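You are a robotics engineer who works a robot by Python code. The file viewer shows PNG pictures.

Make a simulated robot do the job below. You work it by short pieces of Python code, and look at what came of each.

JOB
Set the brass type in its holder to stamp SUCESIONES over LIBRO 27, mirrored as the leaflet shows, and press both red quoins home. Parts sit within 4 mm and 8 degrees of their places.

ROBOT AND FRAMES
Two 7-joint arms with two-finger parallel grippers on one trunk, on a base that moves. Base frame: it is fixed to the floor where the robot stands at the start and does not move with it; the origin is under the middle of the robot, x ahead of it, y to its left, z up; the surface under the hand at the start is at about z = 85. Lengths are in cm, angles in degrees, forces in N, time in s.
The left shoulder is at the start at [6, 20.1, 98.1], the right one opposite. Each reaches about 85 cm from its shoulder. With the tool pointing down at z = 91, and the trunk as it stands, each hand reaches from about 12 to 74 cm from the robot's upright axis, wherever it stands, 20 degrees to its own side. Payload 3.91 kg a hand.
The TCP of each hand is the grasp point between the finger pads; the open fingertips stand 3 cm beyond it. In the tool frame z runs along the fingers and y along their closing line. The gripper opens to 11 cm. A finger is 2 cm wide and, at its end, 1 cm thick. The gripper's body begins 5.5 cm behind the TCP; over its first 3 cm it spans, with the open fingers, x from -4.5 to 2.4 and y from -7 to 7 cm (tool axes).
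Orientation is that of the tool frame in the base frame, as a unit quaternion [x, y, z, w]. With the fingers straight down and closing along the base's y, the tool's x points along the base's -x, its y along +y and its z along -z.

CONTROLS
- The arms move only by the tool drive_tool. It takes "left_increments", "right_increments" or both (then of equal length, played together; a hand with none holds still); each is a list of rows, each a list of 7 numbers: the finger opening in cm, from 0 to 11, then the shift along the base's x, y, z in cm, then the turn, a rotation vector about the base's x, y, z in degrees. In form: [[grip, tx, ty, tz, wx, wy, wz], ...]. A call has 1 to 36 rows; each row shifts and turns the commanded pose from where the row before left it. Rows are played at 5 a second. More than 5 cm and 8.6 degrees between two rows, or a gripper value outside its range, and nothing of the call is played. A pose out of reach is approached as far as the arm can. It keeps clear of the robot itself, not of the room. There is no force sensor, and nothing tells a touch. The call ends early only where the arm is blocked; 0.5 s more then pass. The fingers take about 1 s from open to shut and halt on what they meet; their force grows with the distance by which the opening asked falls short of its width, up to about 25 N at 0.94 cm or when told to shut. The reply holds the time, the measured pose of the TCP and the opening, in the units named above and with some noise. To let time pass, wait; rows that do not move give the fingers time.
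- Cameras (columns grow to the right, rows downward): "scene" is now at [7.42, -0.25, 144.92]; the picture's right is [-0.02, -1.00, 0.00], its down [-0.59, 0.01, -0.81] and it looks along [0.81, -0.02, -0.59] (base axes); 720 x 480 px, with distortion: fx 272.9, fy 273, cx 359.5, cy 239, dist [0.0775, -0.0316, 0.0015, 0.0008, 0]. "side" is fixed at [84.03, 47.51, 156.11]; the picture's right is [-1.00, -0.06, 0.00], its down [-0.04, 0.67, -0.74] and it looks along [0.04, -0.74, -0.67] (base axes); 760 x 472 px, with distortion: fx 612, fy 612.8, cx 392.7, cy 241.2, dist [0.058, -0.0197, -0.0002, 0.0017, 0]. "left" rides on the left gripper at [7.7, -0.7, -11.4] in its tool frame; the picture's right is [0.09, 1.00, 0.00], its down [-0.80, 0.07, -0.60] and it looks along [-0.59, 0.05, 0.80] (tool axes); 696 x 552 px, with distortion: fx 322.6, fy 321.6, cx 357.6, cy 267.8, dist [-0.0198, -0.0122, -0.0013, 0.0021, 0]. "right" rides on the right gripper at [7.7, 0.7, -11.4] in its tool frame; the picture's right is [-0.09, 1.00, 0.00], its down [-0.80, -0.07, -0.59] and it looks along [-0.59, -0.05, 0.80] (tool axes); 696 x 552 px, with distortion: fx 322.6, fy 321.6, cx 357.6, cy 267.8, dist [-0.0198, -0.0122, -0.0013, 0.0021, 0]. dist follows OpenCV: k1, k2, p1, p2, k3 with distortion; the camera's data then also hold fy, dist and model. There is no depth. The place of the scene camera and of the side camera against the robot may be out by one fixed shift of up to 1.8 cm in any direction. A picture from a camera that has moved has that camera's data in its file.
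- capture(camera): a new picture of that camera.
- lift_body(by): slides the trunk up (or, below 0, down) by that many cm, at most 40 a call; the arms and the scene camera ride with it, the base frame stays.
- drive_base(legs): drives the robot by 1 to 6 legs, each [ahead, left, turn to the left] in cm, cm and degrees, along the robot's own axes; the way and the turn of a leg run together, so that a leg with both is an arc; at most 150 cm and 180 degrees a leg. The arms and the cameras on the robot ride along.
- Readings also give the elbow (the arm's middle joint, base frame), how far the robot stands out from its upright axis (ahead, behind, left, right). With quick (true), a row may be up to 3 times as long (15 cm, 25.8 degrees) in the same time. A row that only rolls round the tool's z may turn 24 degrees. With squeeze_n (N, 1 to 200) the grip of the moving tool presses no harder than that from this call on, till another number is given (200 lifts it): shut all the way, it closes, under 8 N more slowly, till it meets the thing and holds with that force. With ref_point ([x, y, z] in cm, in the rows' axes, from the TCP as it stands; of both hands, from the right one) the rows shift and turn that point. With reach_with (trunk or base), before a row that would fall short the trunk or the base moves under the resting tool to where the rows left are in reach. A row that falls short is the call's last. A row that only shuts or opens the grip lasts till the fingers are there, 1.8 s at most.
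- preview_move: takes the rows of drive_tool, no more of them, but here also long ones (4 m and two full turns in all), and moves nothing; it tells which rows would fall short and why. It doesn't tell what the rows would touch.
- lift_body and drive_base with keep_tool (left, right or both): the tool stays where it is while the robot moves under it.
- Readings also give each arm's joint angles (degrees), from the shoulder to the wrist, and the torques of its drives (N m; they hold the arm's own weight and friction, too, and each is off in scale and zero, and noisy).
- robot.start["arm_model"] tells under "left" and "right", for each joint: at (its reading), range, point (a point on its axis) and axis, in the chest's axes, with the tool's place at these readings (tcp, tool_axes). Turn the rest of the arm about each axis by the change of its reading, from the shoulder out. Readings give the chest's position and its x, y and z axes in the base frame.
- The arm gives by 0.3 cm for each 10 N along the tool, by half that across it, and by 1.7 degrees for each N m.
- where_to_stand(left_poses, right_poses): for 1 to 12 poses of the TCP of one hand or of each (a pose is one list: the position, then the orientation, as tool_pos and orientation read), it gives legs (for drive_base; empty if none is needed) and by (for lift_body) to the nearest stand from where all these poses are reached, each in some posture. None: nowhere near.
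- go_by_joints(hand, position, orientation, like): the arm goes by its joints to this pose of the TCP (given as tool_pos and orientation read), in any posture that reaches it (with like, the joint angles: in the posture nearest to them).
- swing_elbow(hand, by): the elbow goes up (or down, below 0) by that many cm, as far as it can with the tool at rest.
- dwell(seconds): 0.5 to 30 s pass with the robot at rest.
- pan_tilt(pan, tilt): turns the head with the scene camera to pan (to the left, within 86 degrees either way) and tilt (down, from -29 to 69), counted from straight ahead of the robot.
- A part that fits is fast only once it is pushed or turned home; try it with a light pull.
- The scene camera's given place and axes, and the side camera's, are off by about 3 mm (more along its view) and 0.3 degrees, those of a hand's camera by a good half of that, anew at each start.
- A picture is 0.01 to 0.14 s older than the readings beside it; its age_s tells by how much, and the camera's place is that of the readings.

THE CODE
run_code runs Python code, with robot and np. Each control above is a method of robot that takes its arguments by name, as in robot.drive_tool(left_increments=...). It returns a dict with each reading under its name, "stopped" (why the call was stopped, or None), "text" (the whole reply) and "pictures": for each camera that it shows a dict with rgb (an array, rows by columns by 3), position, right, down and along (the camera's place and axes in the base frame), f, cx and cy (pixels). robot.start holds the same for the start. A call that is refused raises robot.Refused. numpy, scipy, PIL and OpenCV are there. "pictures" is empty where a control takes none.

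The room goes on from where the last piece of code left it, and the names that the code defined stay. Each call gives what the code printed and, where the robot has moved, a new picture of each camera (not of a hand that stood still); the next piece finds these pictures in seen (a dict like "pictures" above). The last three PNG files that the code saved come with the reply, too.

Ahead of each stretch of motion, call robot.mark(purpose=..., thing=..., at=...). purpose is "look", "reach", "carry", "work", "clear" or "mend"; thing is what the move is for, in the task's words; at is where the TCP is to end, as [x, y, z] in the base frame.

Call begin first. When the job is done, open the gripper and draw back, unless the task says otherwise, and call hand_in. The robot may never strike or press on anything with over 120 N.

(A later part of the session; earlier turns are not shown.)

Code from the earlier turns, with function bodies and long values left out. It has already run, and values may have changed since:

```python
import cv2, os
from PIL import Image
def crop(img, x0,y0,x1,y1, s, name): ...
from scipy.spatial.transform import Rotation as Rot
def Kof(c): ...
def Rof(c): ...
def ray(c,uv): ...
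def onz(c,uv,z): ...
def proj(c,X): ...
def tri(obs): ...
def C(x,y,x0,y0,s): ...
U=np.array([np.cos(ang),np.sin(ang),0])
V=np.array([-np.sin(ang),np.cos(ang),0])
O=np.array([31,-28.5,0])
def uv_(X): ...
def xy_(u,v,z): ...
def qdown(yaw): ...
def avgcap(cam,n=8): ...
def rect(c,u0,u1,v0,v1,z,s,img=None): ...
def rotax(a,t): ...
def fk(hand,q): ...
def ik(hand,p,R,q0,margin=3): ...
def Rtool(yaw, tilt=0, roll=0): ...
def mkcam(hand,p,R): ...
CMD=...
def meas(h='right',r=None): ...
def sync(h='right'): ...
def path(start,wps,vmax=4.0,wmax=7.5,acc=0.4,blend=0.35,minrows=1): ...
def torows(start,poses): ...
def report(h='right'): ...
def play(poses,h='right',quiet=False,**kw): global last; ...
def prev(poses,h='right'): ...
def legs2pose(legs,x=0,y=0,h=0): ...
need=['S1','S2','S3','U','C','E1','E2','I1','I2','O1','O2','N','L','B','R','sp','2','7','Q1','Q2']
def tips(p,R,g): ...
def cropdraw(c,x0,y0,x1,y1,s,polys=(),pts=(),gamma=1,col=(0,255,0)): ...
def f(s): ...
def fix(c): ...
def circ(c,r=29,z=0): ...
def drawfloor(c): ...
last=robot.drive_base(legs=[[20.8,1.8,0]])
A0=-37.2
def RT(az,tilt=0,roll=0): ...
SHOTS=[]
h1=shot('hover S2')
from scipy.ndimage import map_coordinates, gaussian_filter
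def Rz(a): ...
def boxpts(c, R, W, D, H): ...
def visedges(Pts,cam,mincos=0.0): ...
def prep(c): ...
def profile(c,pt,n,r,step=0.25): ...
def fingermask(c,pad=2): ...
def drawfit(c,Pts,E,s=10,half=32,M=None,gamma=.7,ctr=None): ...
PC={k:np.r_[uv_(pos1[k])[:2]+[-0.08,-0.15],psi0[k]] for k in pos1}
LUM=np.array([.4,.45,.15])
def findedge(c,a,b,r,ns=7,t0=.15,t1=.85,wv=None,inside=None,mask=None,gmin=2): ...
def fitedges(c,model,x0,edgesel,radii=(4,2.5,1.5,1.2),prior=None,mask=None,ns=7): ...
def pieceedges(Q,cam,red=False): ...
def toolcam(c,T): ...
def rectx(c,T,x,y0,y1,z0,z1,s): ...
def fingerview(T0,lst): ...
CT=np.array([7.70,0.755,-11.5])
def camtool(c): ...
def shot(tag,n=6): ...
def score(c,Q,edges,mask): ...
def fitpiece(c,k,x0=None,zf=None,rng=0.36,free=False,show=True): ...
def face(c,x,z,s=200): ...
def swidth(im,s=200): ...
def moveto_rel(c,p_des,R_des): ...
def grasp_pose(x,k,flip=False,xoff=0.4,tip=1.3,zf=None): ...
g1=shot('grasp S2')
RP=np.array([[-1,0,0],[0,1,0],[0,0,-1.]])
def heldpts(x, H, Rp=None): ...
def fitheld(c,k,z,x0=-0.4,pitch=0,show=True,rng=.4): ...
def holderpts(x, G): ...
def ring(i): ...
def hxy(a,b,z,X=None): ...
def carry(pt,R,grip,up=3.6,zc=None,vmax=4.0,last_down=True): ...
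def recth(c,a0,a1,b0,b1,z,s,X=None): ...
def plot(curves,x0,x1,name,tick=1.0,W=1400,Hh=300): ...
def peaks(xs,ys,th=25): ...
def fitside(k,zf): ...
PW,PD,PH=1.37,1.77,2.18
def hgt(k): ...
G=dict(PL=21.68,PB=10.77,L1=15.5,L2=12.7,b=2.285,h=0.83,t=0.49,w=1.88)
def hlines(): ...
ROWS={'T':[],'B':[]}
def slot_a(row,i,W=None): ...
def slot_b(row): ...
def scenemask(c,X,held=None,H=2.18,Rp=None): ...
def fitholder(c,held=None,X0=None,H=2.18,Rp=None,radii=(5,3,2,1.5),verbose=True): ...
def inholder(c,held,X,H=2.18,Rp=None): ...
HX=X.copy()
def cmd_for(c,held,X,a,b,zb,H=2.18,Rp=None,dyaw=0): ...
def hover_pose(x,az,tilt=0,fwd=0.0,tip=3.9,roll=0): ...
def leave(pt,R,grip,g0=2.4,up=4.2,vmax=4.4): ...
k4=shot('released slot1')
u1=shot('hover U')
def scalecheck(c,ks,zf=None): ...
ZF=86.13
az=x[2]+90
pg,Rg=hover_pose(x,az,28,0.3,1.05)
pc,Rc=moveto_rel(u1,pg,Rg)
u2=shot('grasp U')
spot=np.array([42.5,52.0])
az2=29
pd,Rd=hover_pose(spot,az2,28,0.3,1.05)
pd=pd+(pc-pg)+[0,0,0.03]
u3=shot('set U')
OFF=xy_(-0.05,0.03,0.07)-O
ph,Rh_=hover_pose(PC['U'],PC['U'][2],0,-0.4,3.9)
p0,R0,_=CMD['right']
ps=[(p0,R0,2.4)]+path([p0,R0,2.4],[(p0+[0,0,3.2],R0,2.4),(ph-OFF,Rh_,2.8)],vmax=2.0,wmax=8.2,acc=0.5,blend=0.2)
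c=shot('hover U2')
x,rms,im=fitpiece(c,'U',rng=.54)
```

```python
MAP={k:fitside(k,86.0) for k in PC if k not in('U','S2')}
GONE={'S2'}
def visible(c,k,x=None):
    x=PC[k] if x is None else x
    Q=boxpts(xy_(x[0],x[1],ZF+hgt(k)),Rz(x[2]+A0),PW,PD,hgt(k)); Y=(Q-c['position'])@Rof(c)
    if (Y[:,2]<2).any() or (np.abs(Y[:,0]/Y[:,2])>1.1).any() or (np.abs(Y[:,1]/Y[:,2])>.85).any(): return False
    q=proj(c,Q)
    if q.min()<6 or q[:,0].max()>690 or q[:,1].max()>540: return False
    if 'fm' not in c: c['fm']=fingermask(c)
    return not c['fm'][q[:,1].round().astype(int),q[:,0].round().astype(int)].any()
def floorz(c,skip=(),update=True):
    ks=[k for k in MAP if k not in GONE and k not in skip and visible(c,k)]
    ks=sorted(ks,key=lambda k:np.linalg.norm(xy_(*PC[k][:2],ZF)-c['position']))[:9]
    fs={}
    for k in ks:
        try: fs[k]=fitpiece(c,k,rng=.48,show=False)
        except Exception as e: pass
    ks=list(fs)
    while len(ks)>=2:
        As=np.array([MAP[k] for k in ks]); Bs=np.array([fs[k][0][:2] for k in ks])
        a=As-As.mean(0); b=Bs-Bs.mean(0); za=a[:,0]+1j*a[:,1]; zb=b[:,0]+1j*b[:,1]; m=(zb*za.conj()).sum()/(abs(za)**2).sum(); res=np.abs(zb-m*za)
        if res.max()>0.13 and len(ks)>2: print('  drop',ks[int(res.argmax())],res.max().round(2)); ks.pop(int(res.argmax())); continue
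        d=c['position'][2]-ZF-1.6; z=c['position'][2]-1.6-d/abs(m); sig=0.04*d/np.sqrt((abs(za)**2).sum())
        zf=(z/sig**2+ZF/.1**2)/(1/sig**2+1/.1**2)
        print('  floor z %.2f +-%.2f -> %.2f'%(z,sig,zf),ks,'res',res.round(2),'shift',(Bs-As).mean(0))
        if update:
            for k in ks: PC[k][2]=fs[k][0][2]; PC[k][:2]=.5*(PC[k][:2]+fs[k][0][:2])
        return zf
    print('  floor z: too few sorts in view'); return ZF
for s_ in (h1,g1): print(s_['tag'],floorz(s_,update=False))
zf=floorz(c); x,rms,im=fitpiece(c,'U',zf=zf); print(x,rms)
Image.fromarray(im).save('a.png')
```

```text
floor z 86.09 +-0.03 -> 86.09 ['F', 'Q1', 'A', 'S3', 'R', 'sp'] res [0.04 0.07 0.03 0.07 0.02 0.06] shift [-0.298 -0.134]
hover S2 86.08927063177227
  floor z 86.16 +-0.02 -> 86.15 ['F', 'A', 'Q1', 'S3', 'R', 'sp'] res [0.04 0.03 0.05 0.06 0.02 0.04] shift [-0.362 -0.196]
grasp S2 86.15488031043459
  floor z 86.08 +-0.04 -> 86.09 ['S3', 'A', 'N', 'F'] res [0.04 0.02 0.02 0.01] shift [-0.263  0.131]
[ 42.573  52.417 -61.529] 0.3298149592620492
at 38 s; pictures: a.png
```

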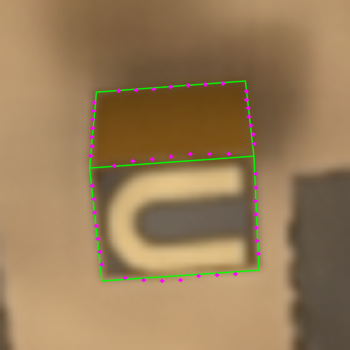

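```python
ZF=86.11
def trap(L,vmax,acc=0.3):
    n=max(1,int(np.ceil(L/vmax-1e-6)))
    while True:
        w=np.array([min(1,acc*(i+1),acc*(n-i)) for i in range(n)])
        if w.sum()*vmax>=L-1e-6: return np.cumsum(w)/w.sum()
        n+=1
def arc(st,pt,R,grip,ztop,ndown=3,overlap=1,vmax=4.4,wmax=8.3,turn=None,start=2):
    """up, across and down as one flowing path; turn: yaw in degrees to go round a chosen way"""
    p0,R0,g0=st; up=np.array([.22,.68,1.0]); dn={2:[.55,1.],3:[.25,.75,1.],4:[.15,.5,.85,1.]}[ndown]
    if turn is None:
        rv=Rot.from_matrix(R@R0.T).as_rotvec(); ang=np.degrees(np.linalg.norm(rv)); Rf=lambda s:Rot.from_rotvec(rv*s).as_matrix()@R0
    else:
        rv=Rot.from_matrix(R0.T@Rz(-turn)@R).as_rotvec(); ang=np.hypot(turn,np.degrees(np.linalg.norm(rv))); Rf=lambda s:Rz(turn*s)@R0@Rot.from_rotvec(rv*s).as_matrix()
    D=np.linalg.norm((pt-p0)[:2]); s=trap(max(D/vmax,ang/wmax),1.0,0.28 if D/vmax>ang/wmax else 0.4); n=len(s)
    i1=start+n-overlap; N=max(i1+ndown,start+n); out=[]
    for i in range(N):
        su=up[min(i,2)]; sa=0 if i<start else s[min(i-start,n-1)]; sd_=0 if i<i1 else dn[min(i-i1,ndown-1)]
        out.append((np.r_[(p0+(pt-p0)*sa)[:2],p0[2]+(ztop-p0[2])*su+(pt[2]-ztop)*sd_],Rf(sa),g0+(grip-g0)*sa))
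    out[-1]=(np.array(pt),R,grip)
    rows=np.array(torows(st,out)); assert np.linalg.norm(rows[:,1:4],axis=1).max()<4.98 and np.linalg.norm(rows[:,4:],axis=1).max()<8.58,rows
    return out
def azof(R): d=-R[:,0]; return np.degrees(np.arctan2(d@V,d@U))
def grab(k,c,zf,x,flip=False,xoff=0.45,tip=1.2,opening=None):
    pg,Rg=grasp_pose(x,k,flip,xoff,tip,zf); pc,Rc=moveto_rel(c,pg,Rg); g=CMD['right'][2] if opening is None else opening
    p0,R0,_=CMD['right']; d=pc-p0; print('  grasp shift',uv_(pc)-uv_(p0),'turn',round(azof(Rc)-azof(R0),1))
    ps=[(p0+d*[.7,.7,.15],Rot.from_rotvec(.7*Rot.from_matrix(Rc@R0.T).as_rotvec()).as_matrix()@R0,g),(p0+d*[1,1,.52],Rc,g),(p0+d*[1,1,.87],Rc,g),(pc,Rc,g),(pc,Rc,0.0)]
    play(ps); GONE.add(k)
    g_=shot('grasp '+k)
    assert 1.6<last['right_finger_gap']<1.9,'gap'
    zg=floorz(g_,update=False); z=g_['p'][2]-zg-hgt(k)
    z2=(c['p'][2]-zf-hgt(k))+(g_['p_read'][2]-c['p_read'][2]); print('  in-hand z',round(z,2),round(z2,2))
    return fitheld(g_,k,(z+z2)/2,-xoff)
OFFH=xy_(-0.12,0.07,0.08)-O
def to_slot(k,row,held,gap=0.45,foot=1.35,rev=False,turn=None):
    H=hgt(k); i=len(ROWS[row]); Rp=RT(HX[2]+(180 if rev else 0))@Rot.from_euler('y',-held[3],degrees=True).as_matrix()
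    pt=hxy(slot_a(row,i)-gap,slot_b(row),foot+H)-Rp@held[:3]
    robot.mark(purpose='carry',thing=NAME(k),at=[float(a) for a in pt+gap*Rz(HX[2]+A0)[:,0]-[0,0,foot]])
    ps=arc(CMD['right'],pt-OFFH,Rp,0.0,pt[2]+(3.7-foot),turn=turn)
    play(ps)
    return look_slot(k,row,held,rev)
RPR=np.array([[1,0,0],[0,-1,0],[0,0,-1.]])
def look_slot(k,row,held,rev=False,tag='slot '):
    H=hgt(k); c=shot(tag+k); i=len(ROWS[row])
    h2,im=fitheld(c,k,held[2],held[0],held[3],rng=.15); X,M=fitholder(c,h2,H=H)
    pos,rot=inholder(c,h2,X,H,RPR if rev else RP); print('  sort vs place: da %.3f db %.3f foot %.3f'%(pos[0]-slot_a(row,i),pos[1]-slot_b(row),pos[2]-H),'rot',rot)
    Image.fromarray(np.hstack([cv2.resize(im,(600,600)),drawfit(c,holderpts(X,G),[],s=3,half=150,ctr=(345,150),gamma=.8,M=M)[:900:1,:][::1,:][150:750]])).save('a.png')
    return c,h2,X
def NAME(k): return 'red quoin' if k[0]=='Q' else ('brass space' if k=='sp' else 'brass type '+k[0])
held,im=grab('U',c,zf,x)
c,held,X=to_slot('U','T',held)
```

```text
grasp shift [ 0.1    0.364 -2.677] turn -0.6
t 40.7 stopped None | pos [ 96.54 -12.07  90.28] uv [42.271 52.712 90.28 ] err [-0.13   0.135 -0.003] rot err [0.204 0.069 0.194] gap 1.74 
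  q [34.5, 39.3, -40.6, 82.2, 21.1, 48.4, 23.1] tq [-4.11, -15.73, -1.9, -4.51, 0.08, -0.04, -0.07] chest z 111.08
grasp U tool(cam) uv [42.296 52.709 90.117] cam-read [ 0.025 -0.004 -0.163] cam-cmd [-0.16   0.025 -0.166] rot-cmd [0.161 0.06  0.088]
  floor z 85.97 +-0.07 -> 86.02 ['S3', 'A', 'F'] res [0.02 0.03 0.02] shift [-0.254  0.045]
  in-hand z 1.92 2.04
held U x [-0.524] z 1.98 edge residuals px (near top, far top, bottom; + = model outside) [-0.4, -0.24, 0.11]
t 43.7 stopped None | pos [74.82 -1.38 91.89] uv [18.507 48.095 91.89 ] err [-0.121  0.089  0.13 ] rot err [-0.214  0.081 -0.356] gap 1.73 
  q [57.2, 13.3, -33.1, 120.3, 13.6, 28.8, -57.3] tq [-0.57, -10.41, -0.96, -3.11, -0.04, -0.04, -0.01] chest z 110.86
slot U tool(cam) uv [18.548 48.203 91.867] cam-read [ 0.041  0.108 -0.023] cam-cmd [-0.11   0.106  0.107] rot-cmd [-0.042  0.076 -0.413]
held U x [-0.521] z 1.98 edge residuals px (near top, far top, bottom; + = model outside) [0.06, 0.19, 0.15]
holder [13.708 46.377 -4.041 86.333] p-:0.26(38) p+:-0.47(24) pR:0.08(7) Tin:-0.22(20) Tout:0.15(18) Bin:0.13(23) Bout:0.45(22) BstopR:-0.17(3)
  sort vs place: da -0.446 db -0.129 foot 1.375 rot [-0.081  0.029 -0.398]
at 44 s; pictures: scene, right, side, a.png
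```

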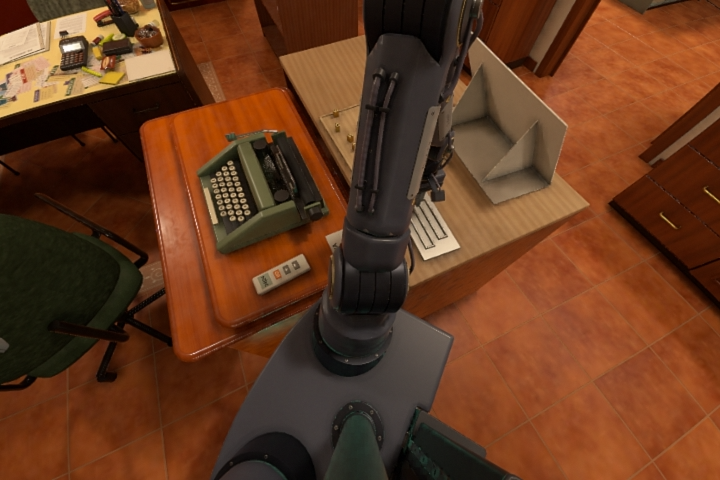

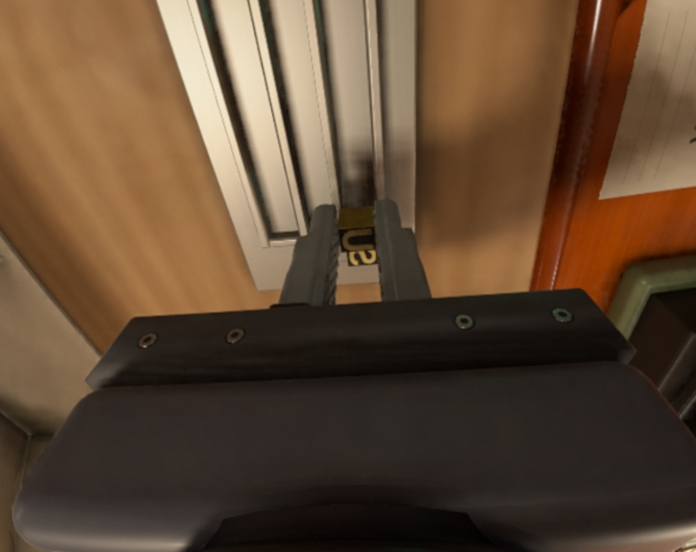

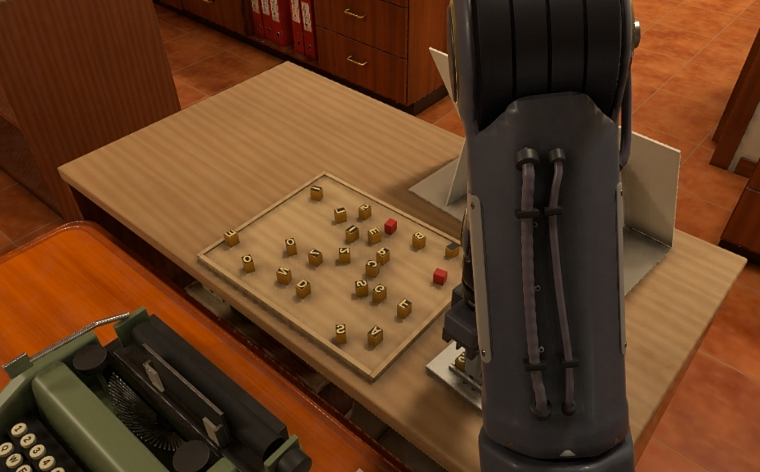

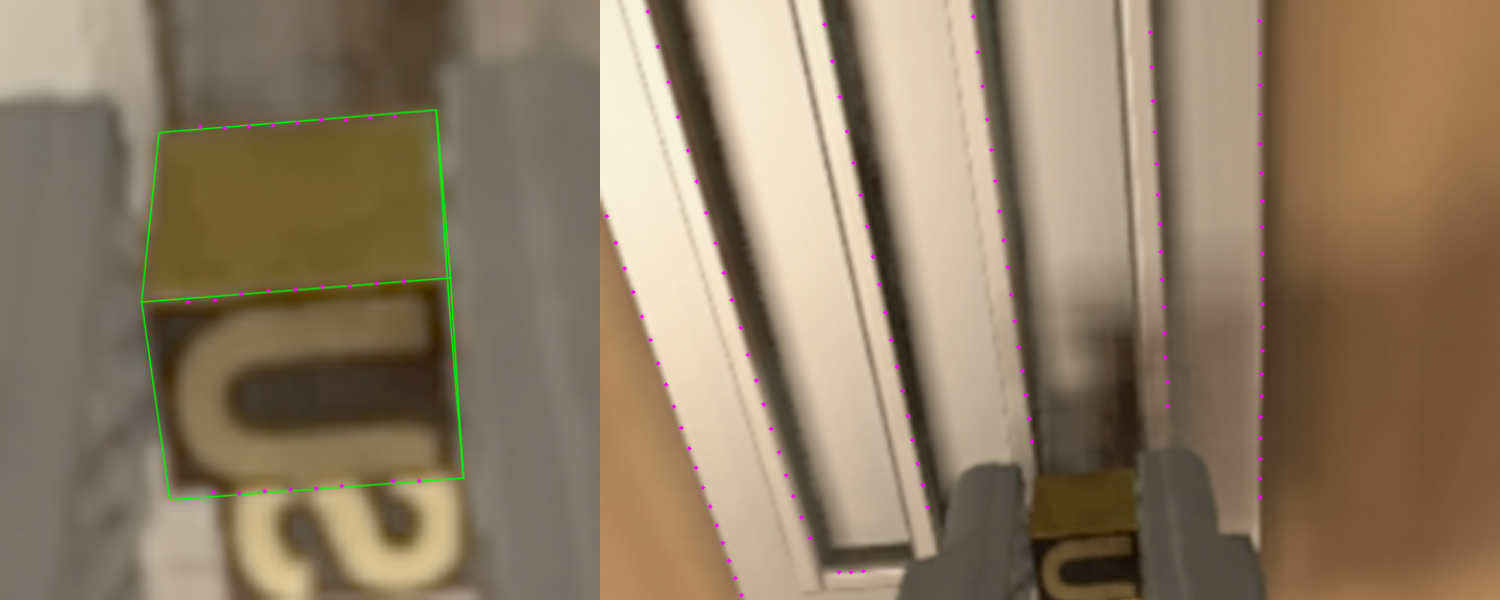

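```python
def rowview(c,X,row,s=110,a0=None,a1=None,z=2.18):
    i=len(ROWS[row]); a0=slot_a(row,i)-2.0 if a0 is None else a0; a1=min(slot_a(row,0)+2.0,a0+11) if a1 is None else a1; b=slot_b(row)
    im=recth(c,a0,a1,b-1.6,b+1.6,z,s,X); im=(255*(im/255.)**.65).astype(np.uint8)
    for j in range(-1,11):
        xx=int((slot_a(row,j+.5)-a0)*s); cv2.line(im,(xx,0),(xx,int(.6*s)),(0,255,0),1); cv2.line(im,(xx,int(2.6*s)),(xx,int(3.2*s)),(0,255,0),1)
    for bb in (-PD/2,PD/2): cv2.line(im,(0,int((1.6+bb)*s)),(40,int((1.6+bb)*s)),(0,255,0),1); cv2.line(im,(im.shape[1]-40,int((1.6+bb)*s)),(im.shape[1],int((1.6+bb)*s)),(0,255,0),1)
    return im
def insert(k,row,c,held,X,over=0.06,gap=0.3,rev=False,foot=0.03):
    H=hgt(k); i=len(ROWS[row]); a=slot_a(row,i); b=slot_b(row); Rp=RPR if rev else RP
    way=[(a-gap,1.2),(a-gap,0.95),(a-gap,0.55),(a-gap*.9,0.15),(a-gap*.35,foot+.03),(a+over,foot)]
    play([(*cmd_for(c,held,X,aa,b,zb,H,Rp),0.0) for aa,zb in way])
    c2,h2,X2=look_slot(k,row,held,rev,'seated ')
    Image.fromarray(rowview(c2,X2,row,z=H)).save('b.png')
    return c2,h2,X2
c,held,X=insert('U','T',c,held,X)
```

```text
t 46.0 stopped None | pos [75.32 -1.66 90.37] uv [19.075 48.175 90.37 ] err [-0.081  0.05  -0.045] rot err [-0.069  0.33  -0.285] gap 1.73 
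  q [58.5, 16.2, -31.3, 119.6, 16.0, 27.1, -59.0] tq [-1.35, -10.18, -0.18, -3.95, 0.17, -0.26, 0.04] chest z 110.87
seated U tool(cam) uv [19.062 48.21  90.417] cam-read [-0.013  0.035  0.047] cam-cmd [-0.108  0.026  0.001] rot-cmd [ 0.102  0.285 -0.405]
held U x [-0.524] z 1.98 edge residuals px (near top, far top, bottom; + = model outside) [0.03, 0.65, 0.09]
holder [13.662 46.32  -4.094 86.268] p-:0.41(36) p+:-0.46(23) pR:0.08(7) Tin:-0.19(17) Tout:0.09(17) Bin:0.29(23) Bout:0.53(20) BstopR:-0.08(5)
  sort vs place: da 0.101 db -0.015 foot -0.012 rot [-0.029  0.252  0.062]
at 46 s; pictures: scene, right, side, a.png, b.png
```

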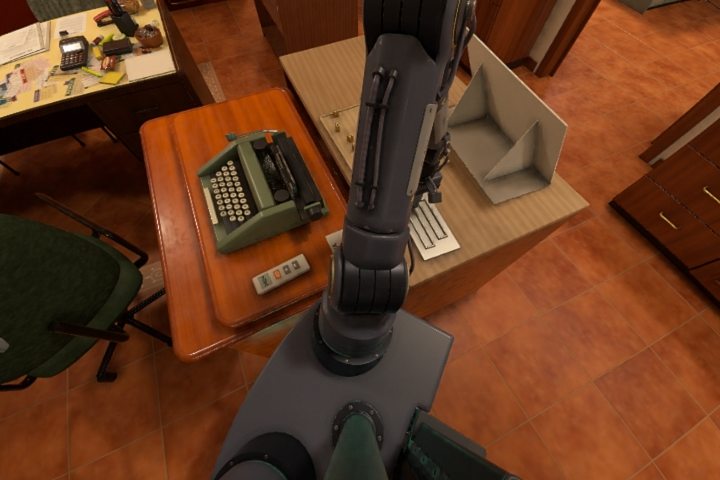

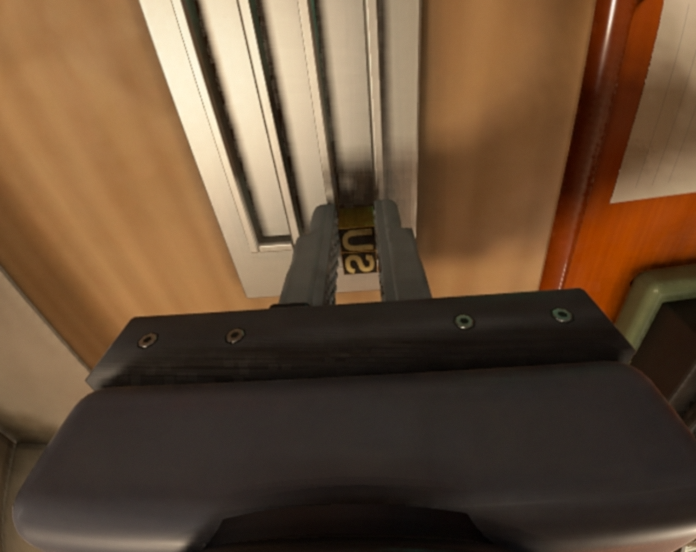

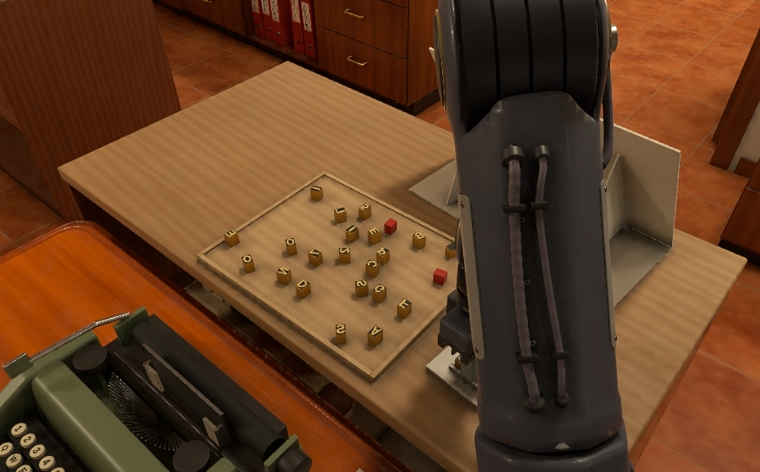

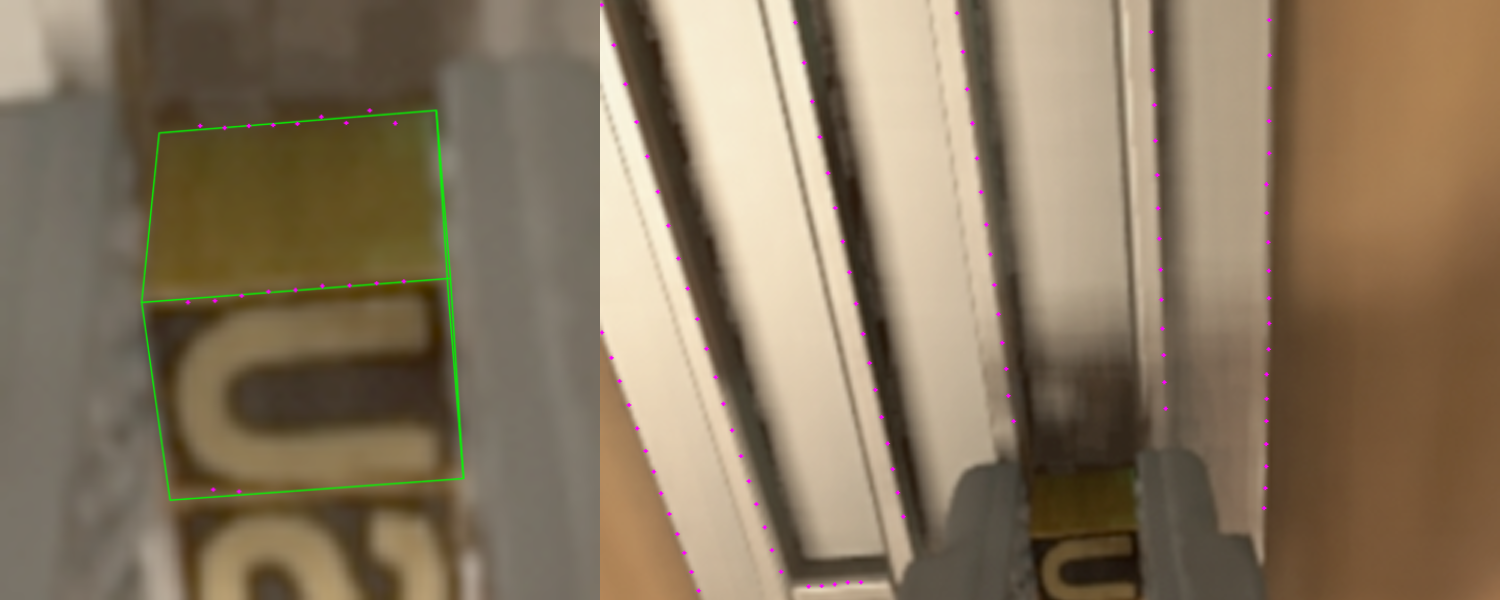

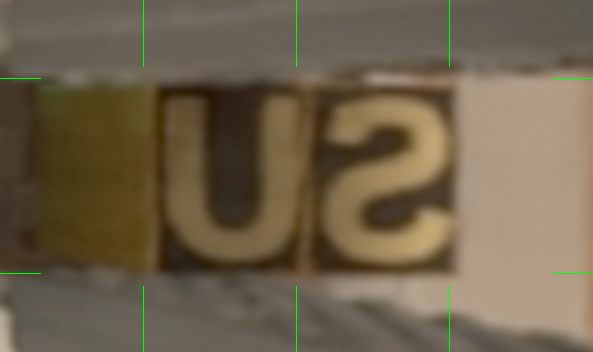

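```python
def polydist(A,B):
    def segd(p,a,b): t=np.clip((p-a)@(b-a)/((b-a)@(b-a)),0,1); return np.linalg.norm(p-a-t*(b-a))
    if cv2.intersectConvexConvex(A.astype(np.float32),B.astype(np.float32))[0]>0: return -1
    return min(min(segd(p,Y[i],Y[(i+1)%4]) for p in X_ for i in range(4)) for X_,Y in ((A,B),(B,A)))
def r2(a): a=np.radians(a); return np.array([[np.cos(a),-np.sin(a)],[np.sin(a),np.cos(a)]])
def clearance(k,az,opening=2.7,xoff=0.45):
    x=PC[k]; out=[]
    for s in (-1,1):
        F=x[:2]+np.array([[-1-xoff,s*opening/2],[1-xoff,s*opening/2],[1-xoff,s*(opening/2+1.1)],[-1-xoff,s*(opening/2+1.1)]])@r2(az).T
        for j in PC:
            if j==k or j in GONE: continue
            B=PC[j][:2]+np.array([[-.7,-.9],[.7,-.9],[.7,.9],[-.7,.9]])@r2(PC[j][2]).T; d=polydist(F,B)
            if d<1.0: out.append((j,round(d,2)))
    return out
for k in need:
    if k not in GONE: print(k,PC[k],clearance(k,PC[k][2]),'flipped',clearance(k,PC[k][2]+180))
def release(k,row,g0=2.4):
    p0,R0,_=CMD['right']; robot.mark(purpose='clear',thing=NAME(k),at=[float(a) for a in p0+[0,0,3.5]])
    play([(p0,R0,g0)],quiet=True); ROWS[row].append(k)
    c=shot('released '+k); X,M=fitholder(c); Image.fromarray(rowview(c,X,row,a0=slot_a(row,len(ROWS[row])-1)-2,z=hgt(k))).save('c.png'); return c,X
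def to_hover(k,az=None,opening=2.7,tilt=0,fwd=-0.45,turn=None,tip=3.7):
    az=PC[k][2] if az is None else az
    ph,Rh_=hover_pose(PC[k],az,tilt,fwd,tip)
    robot.mark(purpose='reach',thing=NAME(k),at=[float(a) for a in ph-[0,0,tip-1.2]])
    ps=arc(CMD['right'],ph-OFF,Rh_,opening,max(CMD['right'][0][2]+3.6,ph[2]+.6),ndown=3,overlap=3,turn=turn)
    r=robot.preview_move(right_increments=torows(CMD['right'],ps)); assert 'every row is in reach' in r['text'],r['text']
    play(ps); c=shot('hover '+k); zf=floorz(c,skip=(k,)); x,rms,im=fitpiece(c,k,zf=zf,rng=.48); print(' ',k,x,'rms',round(rms,2),'moved',x-PC[k]); PC[k]=x
    Image.fromarray(im).save('b.png')
    return c,zf,x,rms
release('U','T')
c,zf,x,rms=to_hover('C')
assert rms<0.5
held,im=grab('C',c,zf,x)
c,held,X=to_slot('C','T',held)
```

```text
S1 [ 40.877  46.677 -35.629] [('G', -1)] flipped [('G', np.float64(0.18))]
S3 [  37.052   55.246 -132.653] [] flipped []
C [ 42.48   42.396 -74.782] [] flipped []
E1 [ 47.427  36.338 -17.708] [('Q2', np.float64(0.28))] flipped [('I2', np.float64(0.37)), ('Q2', np.float64(0.09))]
E2 [ 64.692  52.355 176.764] [] flipped []
I1 [ 62.725  34.819 -71.094] [] flipped []
I2 [50.632 38.39  -1.63 ] [('E1', np.float64(0.77))] flipped []
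O1 [56.129 47.313 61.077] [] flipped []
O2 [58.34  54.469 69.444] [] flipped []
N [ 51.77   52.761 -69.742] [('D', np.float64(0.65))] flipped [('D', np.float64(0.93))]
L [ 55.187  36.504 154.296] [('5?', np.float64(0.63))] flipped [('5?', np.float64(0.63))]
B [ 41.048  32.329 -99.204] [] flipped []
R [ 32.008  30.53  -99.464] [('sp', np.float64(0.19))] flipped [('sp', np.float64(0.19))]
sp [ 35.466  30.513 -14.673] [('R', np.float64(0.94))] flipped []
2 [ 47.971  43.062 -47.122] [] flipped []
7 [ 51.249  46.535 -81.894] [] flipped []
Q1 [ 33.244  36.688 -76.569] [] flipped []
Q2 [47.063 32.616  9.104] [('E1', np.float64(0.32))] flipped [('E1', np.float64(0.05))]
released U tool(cam) uv [19.152 48.188 90.255] cam-read [-0.024 -0.001 -0.075] cam-cmd [-0.017  0.004 -0.161] rot-cmd [ 0.213  0.516 -0.352]
holder [13.572 46.307 -3.989 86.215] p-:0.38(36) p+:-0.37(22) pR:0.14(9) Tin:-0.21(18) Tout:0.15(15) Bin:0.29(21) Bout:0.49(20) BstopR:-0.39(3)
t 50.2 stopped None | pos [ 90.62 -20.04  92.79] uv [42.374 42.785 92.79 ] err [-0.039  0.011  0.05 ] rot err [ 0.062  0.318 -0.034] gap 2.64 
  q [46.3, 42.4, -43.6, 67.5, 26.4, 60.4, 26.3] tq [-2.54, -16.82, -2.36, -5.45, 0.04, 0.09, -0.06] chest z 110.91
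hover C tool(cam) uv [42.356 42.926 92.807] cam-read [-0.018  0.141  0.017] cam-cmd [-0.056  0.126  0.067] rot-cmd [ 0.225  0.375 -0.098]
  drop Q1 0.17
  floor z 86.12 +-0.03 -> 86.12 ['S1', 'G', 'F', '2', '7', 'P', 'O1'] res [0.06 0.01 0.02 0.02 0.03 0.02 0.02] shift [-0.198  0.1  ]
  C [ 42.387  42.747 -74.793] rms 0.21 moved [-0.092  0.351 -0.011]
  grasp shift [-0.086  0.255 -2.487] turn 0.1
t 52.6 stopped None | pos [ 90.67 -19.74  90.25] uv [42.233 43.054 90.25 ] err [-0.074  0.055 -0.003] rot err [ 0.225  0.375 -0.12 ] gap 1.74 
  q [47.3, 44.2, -42.2, 68.8, 27.8, 57.1, 25.3] tq [-2.48, -17.13, -2.72, -5.23, 0.0, 0.01, -0.02] chest z 110.91
grasp C tool(cam) uv [42.234 43.021 90.367] cam-read [ 0.001 -0.033  0.117] cam-cmd [-0.091 -0.034  0.114] rot-cmd [ 0.272  0.253 -0.097]
  drop Q1 0.16
  floor z 86.17 +-0.04 -> 86.16 ['S1', 'G', 'F', '2', '7'] res [0.05 0.02 0.02 0.01 0.03] shift [-0.196 -0.055]
  in-hand z 2.03 1.97
held C x [-0.374] z 2.0 edge residuals px (near top, far top, bottom; + = model outside) [-0.22, 0.22, 0.46]
t 56.1 stopped None | pos [73.98 -0.73 91.79] uv [17.445 48.105 91.79 ] err [-0.028 -0.078  0.013] rot err [ 0.148  0.067 -0.249] gap 1.74 
  q [58.1, 13.0, -33.9, 121.7, 15.5, 28.2, -60.8] tq [-0.96, -10.71, -1.36, -2.83, -0.1, 0.03, 0.03] chest z 111.13
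slot C tool(cam) uv [17.338 48.111 91.762] cam-read [-0.107  0.006 -0.028] cam-cmd [-0.083 -0.074 -0.015] rot-cmd [ 0.191 -0.012 -0.288]
held C x [-0.389] z 2.0 edge residuals px (near top, far top, bottom; + = model outside) [-0.06, 0.67, 0.34]
holder [13.643 46.268 -4.118 86.315] p-:0.15(40) p+:-0.45(24) Tin:-0.25(19) Tout:0.15(18) Bin:-0.06(25) Bout:0.37(22) BstopR:0.00(1)
  sort vs place: da -0.337 db -0.177 foot 1.271 rot [ 0.152  0.117 -0.196]
at 56 s; pictures: scene, right, side, c.png, b.png, a.png
```

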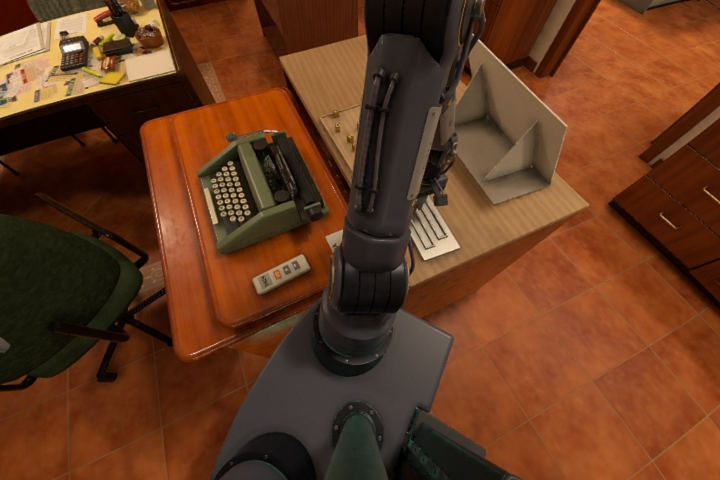

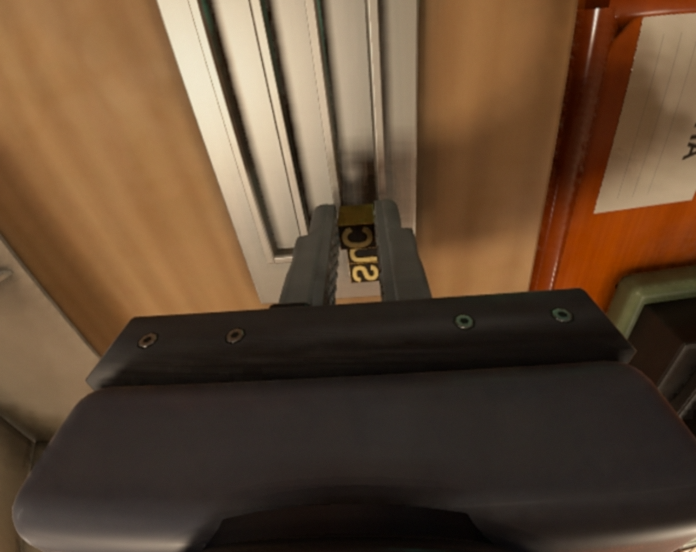

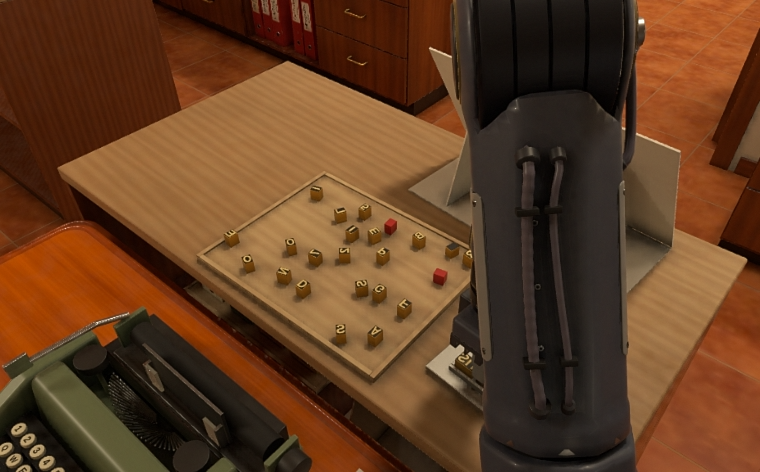

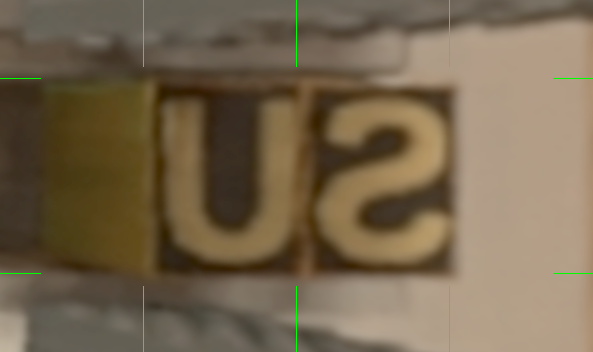

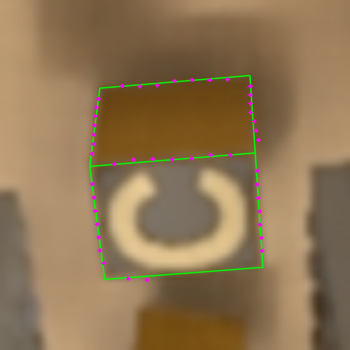

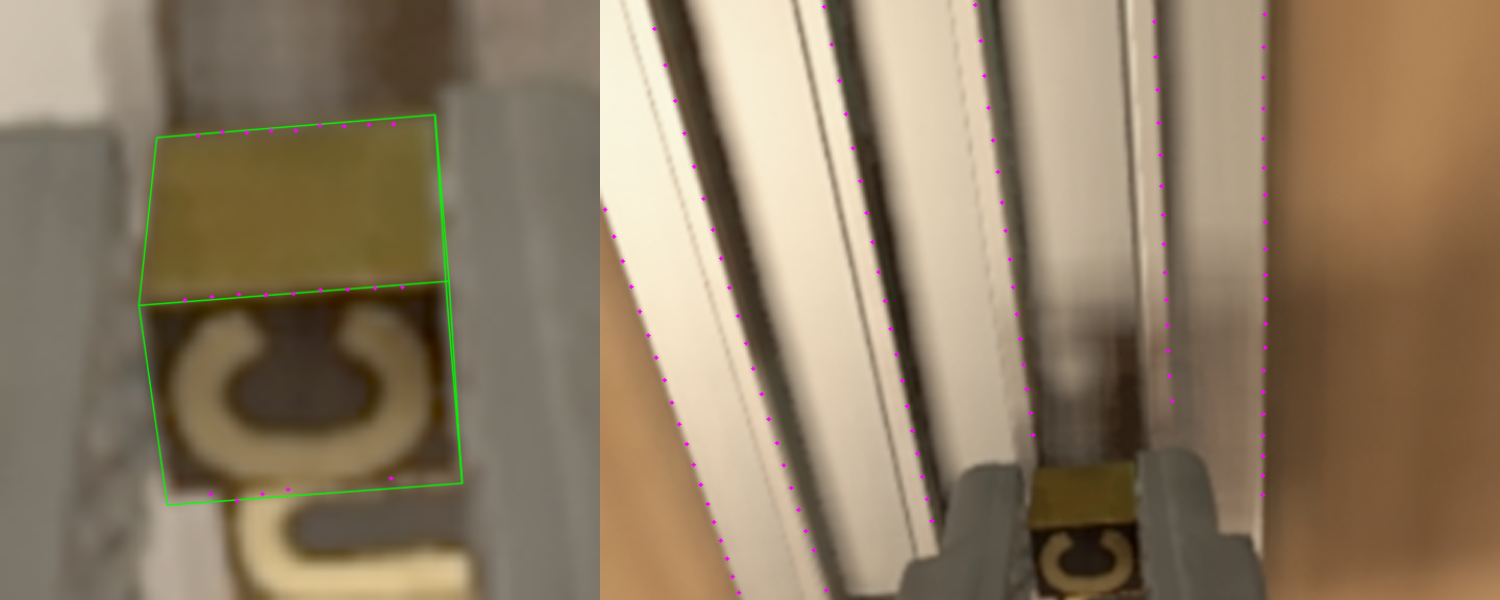

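```python
REF={}
def strip(c,X,row,a0,a1,held=None,H=2.18,s=50,z=2.18):
    b=slot_b(row); m=fingermask(c,1).astype(np.uint8)
    if held is not None:
        q=proj(toolcam(c,CT),heldpts(held,H)); cv2.fillConvexPoly(m,cv2.convexHull(q.round().astype(np.int32)),1); m=cv2.dilate(m,np.ones((3,3),np.uint8))
    g=recth(c,a0,a1,b-.72,b+.72,z,s,X).astype(np.float32)@LUM.astype(np.float32)
    mm=recth(dict(c,rgb=(1-m)*255),a0,a1,b-.72,b+.72,z,s,X)>200
    g=np.log(g+10); w=mm.astype(np.float32); g=g-gaussian_filter(g*w,14)/(gaussian_filter(w,14)+1e-6)
    return g,mm
def nearedge(c,X,row,i,H,da=0.1):
    """a of the left top edge (start of the dark face) of sort i"""
    b=slot_b(row); a=slot_a(row,i)+da-PW/2
    for r in (3.5,1.5):
        A=hxy(a,b-.8,H,X); B=hxy(a,b+.8,H,X)
        e=findedge(c,A,B,r,ns=11,t0=.05,t1=.95,wv=np.array([1.,0,-.8]),inside=hxy(a+.5,b,H,X))
        a=np.median([((onz(c,p,X[3]+H)-hxy(0,0,0,X))@Rz(X[2]+A0))[0] for t,p,n,g in e])
    return a
def setref(c,X,row):
    i=len(ROWS[row])-1; H=hgt(ROWS[row][-1]); an=nearedge(c,X,row,i,H,AOFF[row])
    a0=an+(0.05 if H>2 else 1.5); a1=min(a0+5.0,slot_a(row,0)+.75)
    g,m=strip(c,X,row,a0,a1); REF[row]=dict(g=g,m=m,a0=a0,a1=a1,an=an); AOFF[row]=an+PW/2-slot_a(row,i)
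    print('  row end: sort %d is %.3f right of its nominal place'%(i,AOFF[row]))
def matchrow(c,X,row,held,H):
    r=REF[row]; s=50; g,m=strip(c,X,row,r['a0']-.5,r['a1']+.5,held,H); n=r['g'].shape[1]; sc_=[]
    for j in range(0,g.shape[1]-n+1):
        w=m[:,j:j+n]&r['m']; A=g[:,j:j+n][w]; B=r['g'][w]
        sc_.append(np.corrcoef(A,B)[0,1] if w.sum()>600 else -1)
    sc_=np.array(sc_); j=int(np.clip(sc_.argmax(),1,len(sc_)-2)); d=0.5*(sc_[j-1]-sc_[j+1])/(sc_[j-1]-2*sc_[j]+sc_[j+1])
    return (j+d)/s-.5,sc_[j]
AOFF={'T':0.1,'B':0.08}
cr=[s_ for s_ in SHOTS if s_['tag']=='released U'][0]; Xr,_=fitholder(cr); setref(cr,Xr,'T')
print(matchrow(c,X,'T',held,2.18))
cs=[s_ for s_ in SHOTS if s_['tag']=='seated U'][0]; Xs,_=fitholder(cs); print(matchrow(cs,Xs,'T',None,2.18), nearedge(cs,Xs,'T',1,2.18)+PW/2-slot_a('T',1))
cs=k4; ROWS['T']=['S2']; Xs,_=fitholder(cs); print(nearedge(cs,Xs,'T',0,2.18)+PW/2-slot_a('T',0)); ROWS['T']=['S2','U']
Image.fromarray(rowview(c,X,'T')).save('b.png')
```

```text
holder [13.572 46.307 -3.989 86.215] p-:0.38(36) p+:-0.37(22) pR:0.14(9) Tin:-0.21(18) Tout:0.15(15) Bin:0.29(21) Bout:0.49(20) BstopR:-0.39(3)
  row end: sort 1 is 0.071 right of its nominal place
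(np.float64(-0.05006538578814668), np.float64(0.9574239709740338))
holder [13.662 46.32  -4.094 86.268] p-:0.41(36) p+:-0.46(23) pR:0.08(7) Tin:-0.19(17) Tout:0.09(17) Bin:0.29(23) Bout:0.53(20) BstopR:-0.08(5)
(np.float64(0.014158818133887197), np.float64(0.9661499240993602)) 0.09222802624800952
holder [13.834 46.34  -3.894 86.225] p-:0.42(32) p+:-0.47(22) pR:0.29(10) Tin:-0.17(17) Tout:0.09(16) Bin:0.40(19) Bout:0.55(18) BstopR:-0.29(6)
0.06303329234646426
at 56 s; pictures: b.png
```

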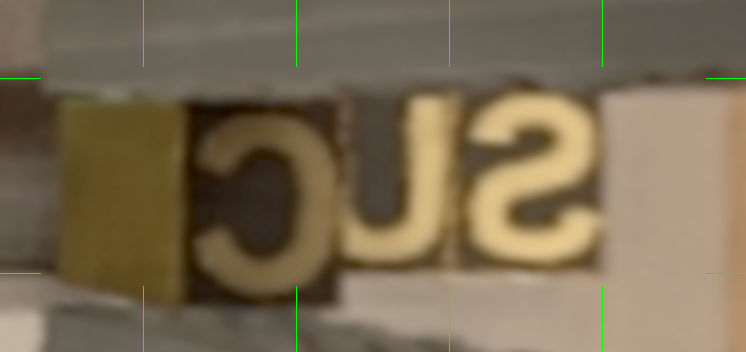

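```python
def nabs(M):
    Ls=hlines(); return sum(('stop' in Ls[int(i)//2][4] or Ls[int(i)//2][4] in('pR','pL')) for i in M[:,0])
def shiftX(X,d): X=X.copy(); X[:2]+=d*np.array([np.cos(np.radians(X[2])),np.sin(np.radians(X[2]))]); return X
def look_slot(k,row,held,rev=False,tag='slot '):
    H=hgt(k); c=shot(tag+k); i=len(ROWS[row])
    h2,im=fitheld(c,k,held[2],held[0],held[3],rng=.15); X,M=fitholder(c,h2,H=H)
    if i>0:
        d,q=matchrow(c,X,row,h2,H); print('  row match %.3f (%.2f), end features %d'%(d,q,nabs(M))); assert q>0.7 and abs(d)<0.4; X=shiftX(X,d)
    pos,rot=inholder(c,h2,X,H,RPR if rev else RP); c['dev']=np.array([pos[0]-slot_a(row,i)-AOFF[row],pos[1]-slot_b(row),pos[2]-H]); c['rot']=rot
    print('  sort vs place: da %.3f db %.3f foot %.3f'%tuple(c['dev']),'rot',rot)
    Image.fromarray(np.hstack([cv2.resize(im,(600,600)),drawfit(c,holderpts(X,G),[],s=3,half=150,ctr=(345,150),gamma=.8,M=M)[150:750]])).save('a.png')
    return c,h2,X
def insert(k,row,c,held,X,over=0.03,gap=0.3,rev=False,foot=0.04):
    H=hgt(k); i=len(ROWS[row]); a=slot_a(row,i)+AOFF[row]; b=slot_b(row); Rp=RPR if rev else RP
    gap=float(np.clip(-c['dev'][0],0.25,0.45)); f0=min(1.2,max(c['dev'][2]-.08,1.05))
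    way=[(a-gap,f0),(a-gap,0.93),(a-gap*.9,0.55),(a-gap*.75,0.15),(a-gap*.3,foot+.03),(a+over,foot)]
    play([(*cmd_for(c,held,X,aa,b,zb,H,Rp),0.0) for aa,zb in way])
    c2,h2,X2=look_slot(k,row,held,rev,'seated ')
    Image.fromarray(rowview(c2,X2,row,z=H)).save('b.png')
    return c2,h2,X2
def seated_ok(c): d=c['dev']; return abs(d[0])<0.1 and abs(d[1])<0.1 and -0.15<d[2]<0.17
def release(k,row,g0=2.4):
    p0,R0,_=CMD['right']; robot.mark(purpose='clear',thing=NAME(k),at=[float(a) for a in p0+[0,0,3.5]])
    play([(p0,R0,g0)],quiet=True)
    c=shot('released '+k); ROWS[row].append(k); X,M=fitholder(c)
    if len(ROWS[row])>1:
        d,q=matchrow(c,X,row,None,2.18); print('  row match %.3f (%.2f), end features %d'%(d,q,nabs(M)))
        if nabs(M)<6: X=shiftX(X,d)
    setref(c,X,row); c['X']=X
    Image.fromarray(rowview(c,X,row,a0=slot_a(row,len(ROWS[row])-1)-2,z=2.18)).save('c.png'); return c,X
X=shiftX(X,-0.05); pos,_=inholder(c,held,X); c['dev']=np.array([pos[0]-slot_a('T',2)-AOFF['T'],pos[1]-slot_b('T'),pos[2]-2.18])
c,held,X=insert('C','T',c,held,X)
assert seated_ok(c)
release('C','T')
```

```text
t 57.5 stopped None | pos [74.33 -0.76 90.51] uv [17.742 48.293 90.51 ] err [-0.086  0.009 -0.036] rot err [-0.278  0.041 -0.19 ] gap 1.74 
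  q [59.2, 15.1, -32.2, 122.0, 17.8, 25.5, -62.5] tq [-0.97, -10.25, -1.25, -3.14, -0.07, 0.09, 0.02] chest z 111.13
seated C tool(cam) uv [17.771 48.364 90.565] cam-read [0.028 0.071 0.055] cam-cmd [-0.046  0.026  0.019] rot-cmd [-0.247  0.079 -0.096]
held C x [-0.385] z 2.0 edge residuals px (near top, far top, bottom; + = model outside) [0.11, 1.05, 0.14]
holder [13.762 46.33  -4.037 86.297] p-:0.31(38) p+:-0.38(22) Tin:-0.25(17) Tout:0.13(17) Bin:0.19(20) Bout:0.42(20) BstopR:-0.00(2)
  row match -0.021 (0.97), end features 2
  sort vs place: da -0.076 db 0.013 foot 0.094 rot [-0.39  -0.22   0.112]
released C tool(cam) uv [17.734 48.332 90.564] cam-read [ 0.032 -0.031  0.014] cam-cmd [-0.082 -0.006  0.018] rot-cmd [-0.007  0.267 -0.   ]
holder [15.816 46.103 -3.85  86.324] p-:0.32(32) p+:-0.32(22) Tin:-0.28(17) Tout:0.17(15) Bin:0.07(22) Bout:0.41(21)
  row match 0.512 (0.39), end features 0
  row end: sort 2 is 0.172 right of its nominal place
at 59 s; pictures: scene, right, side, a.png, b.png, c.png
```

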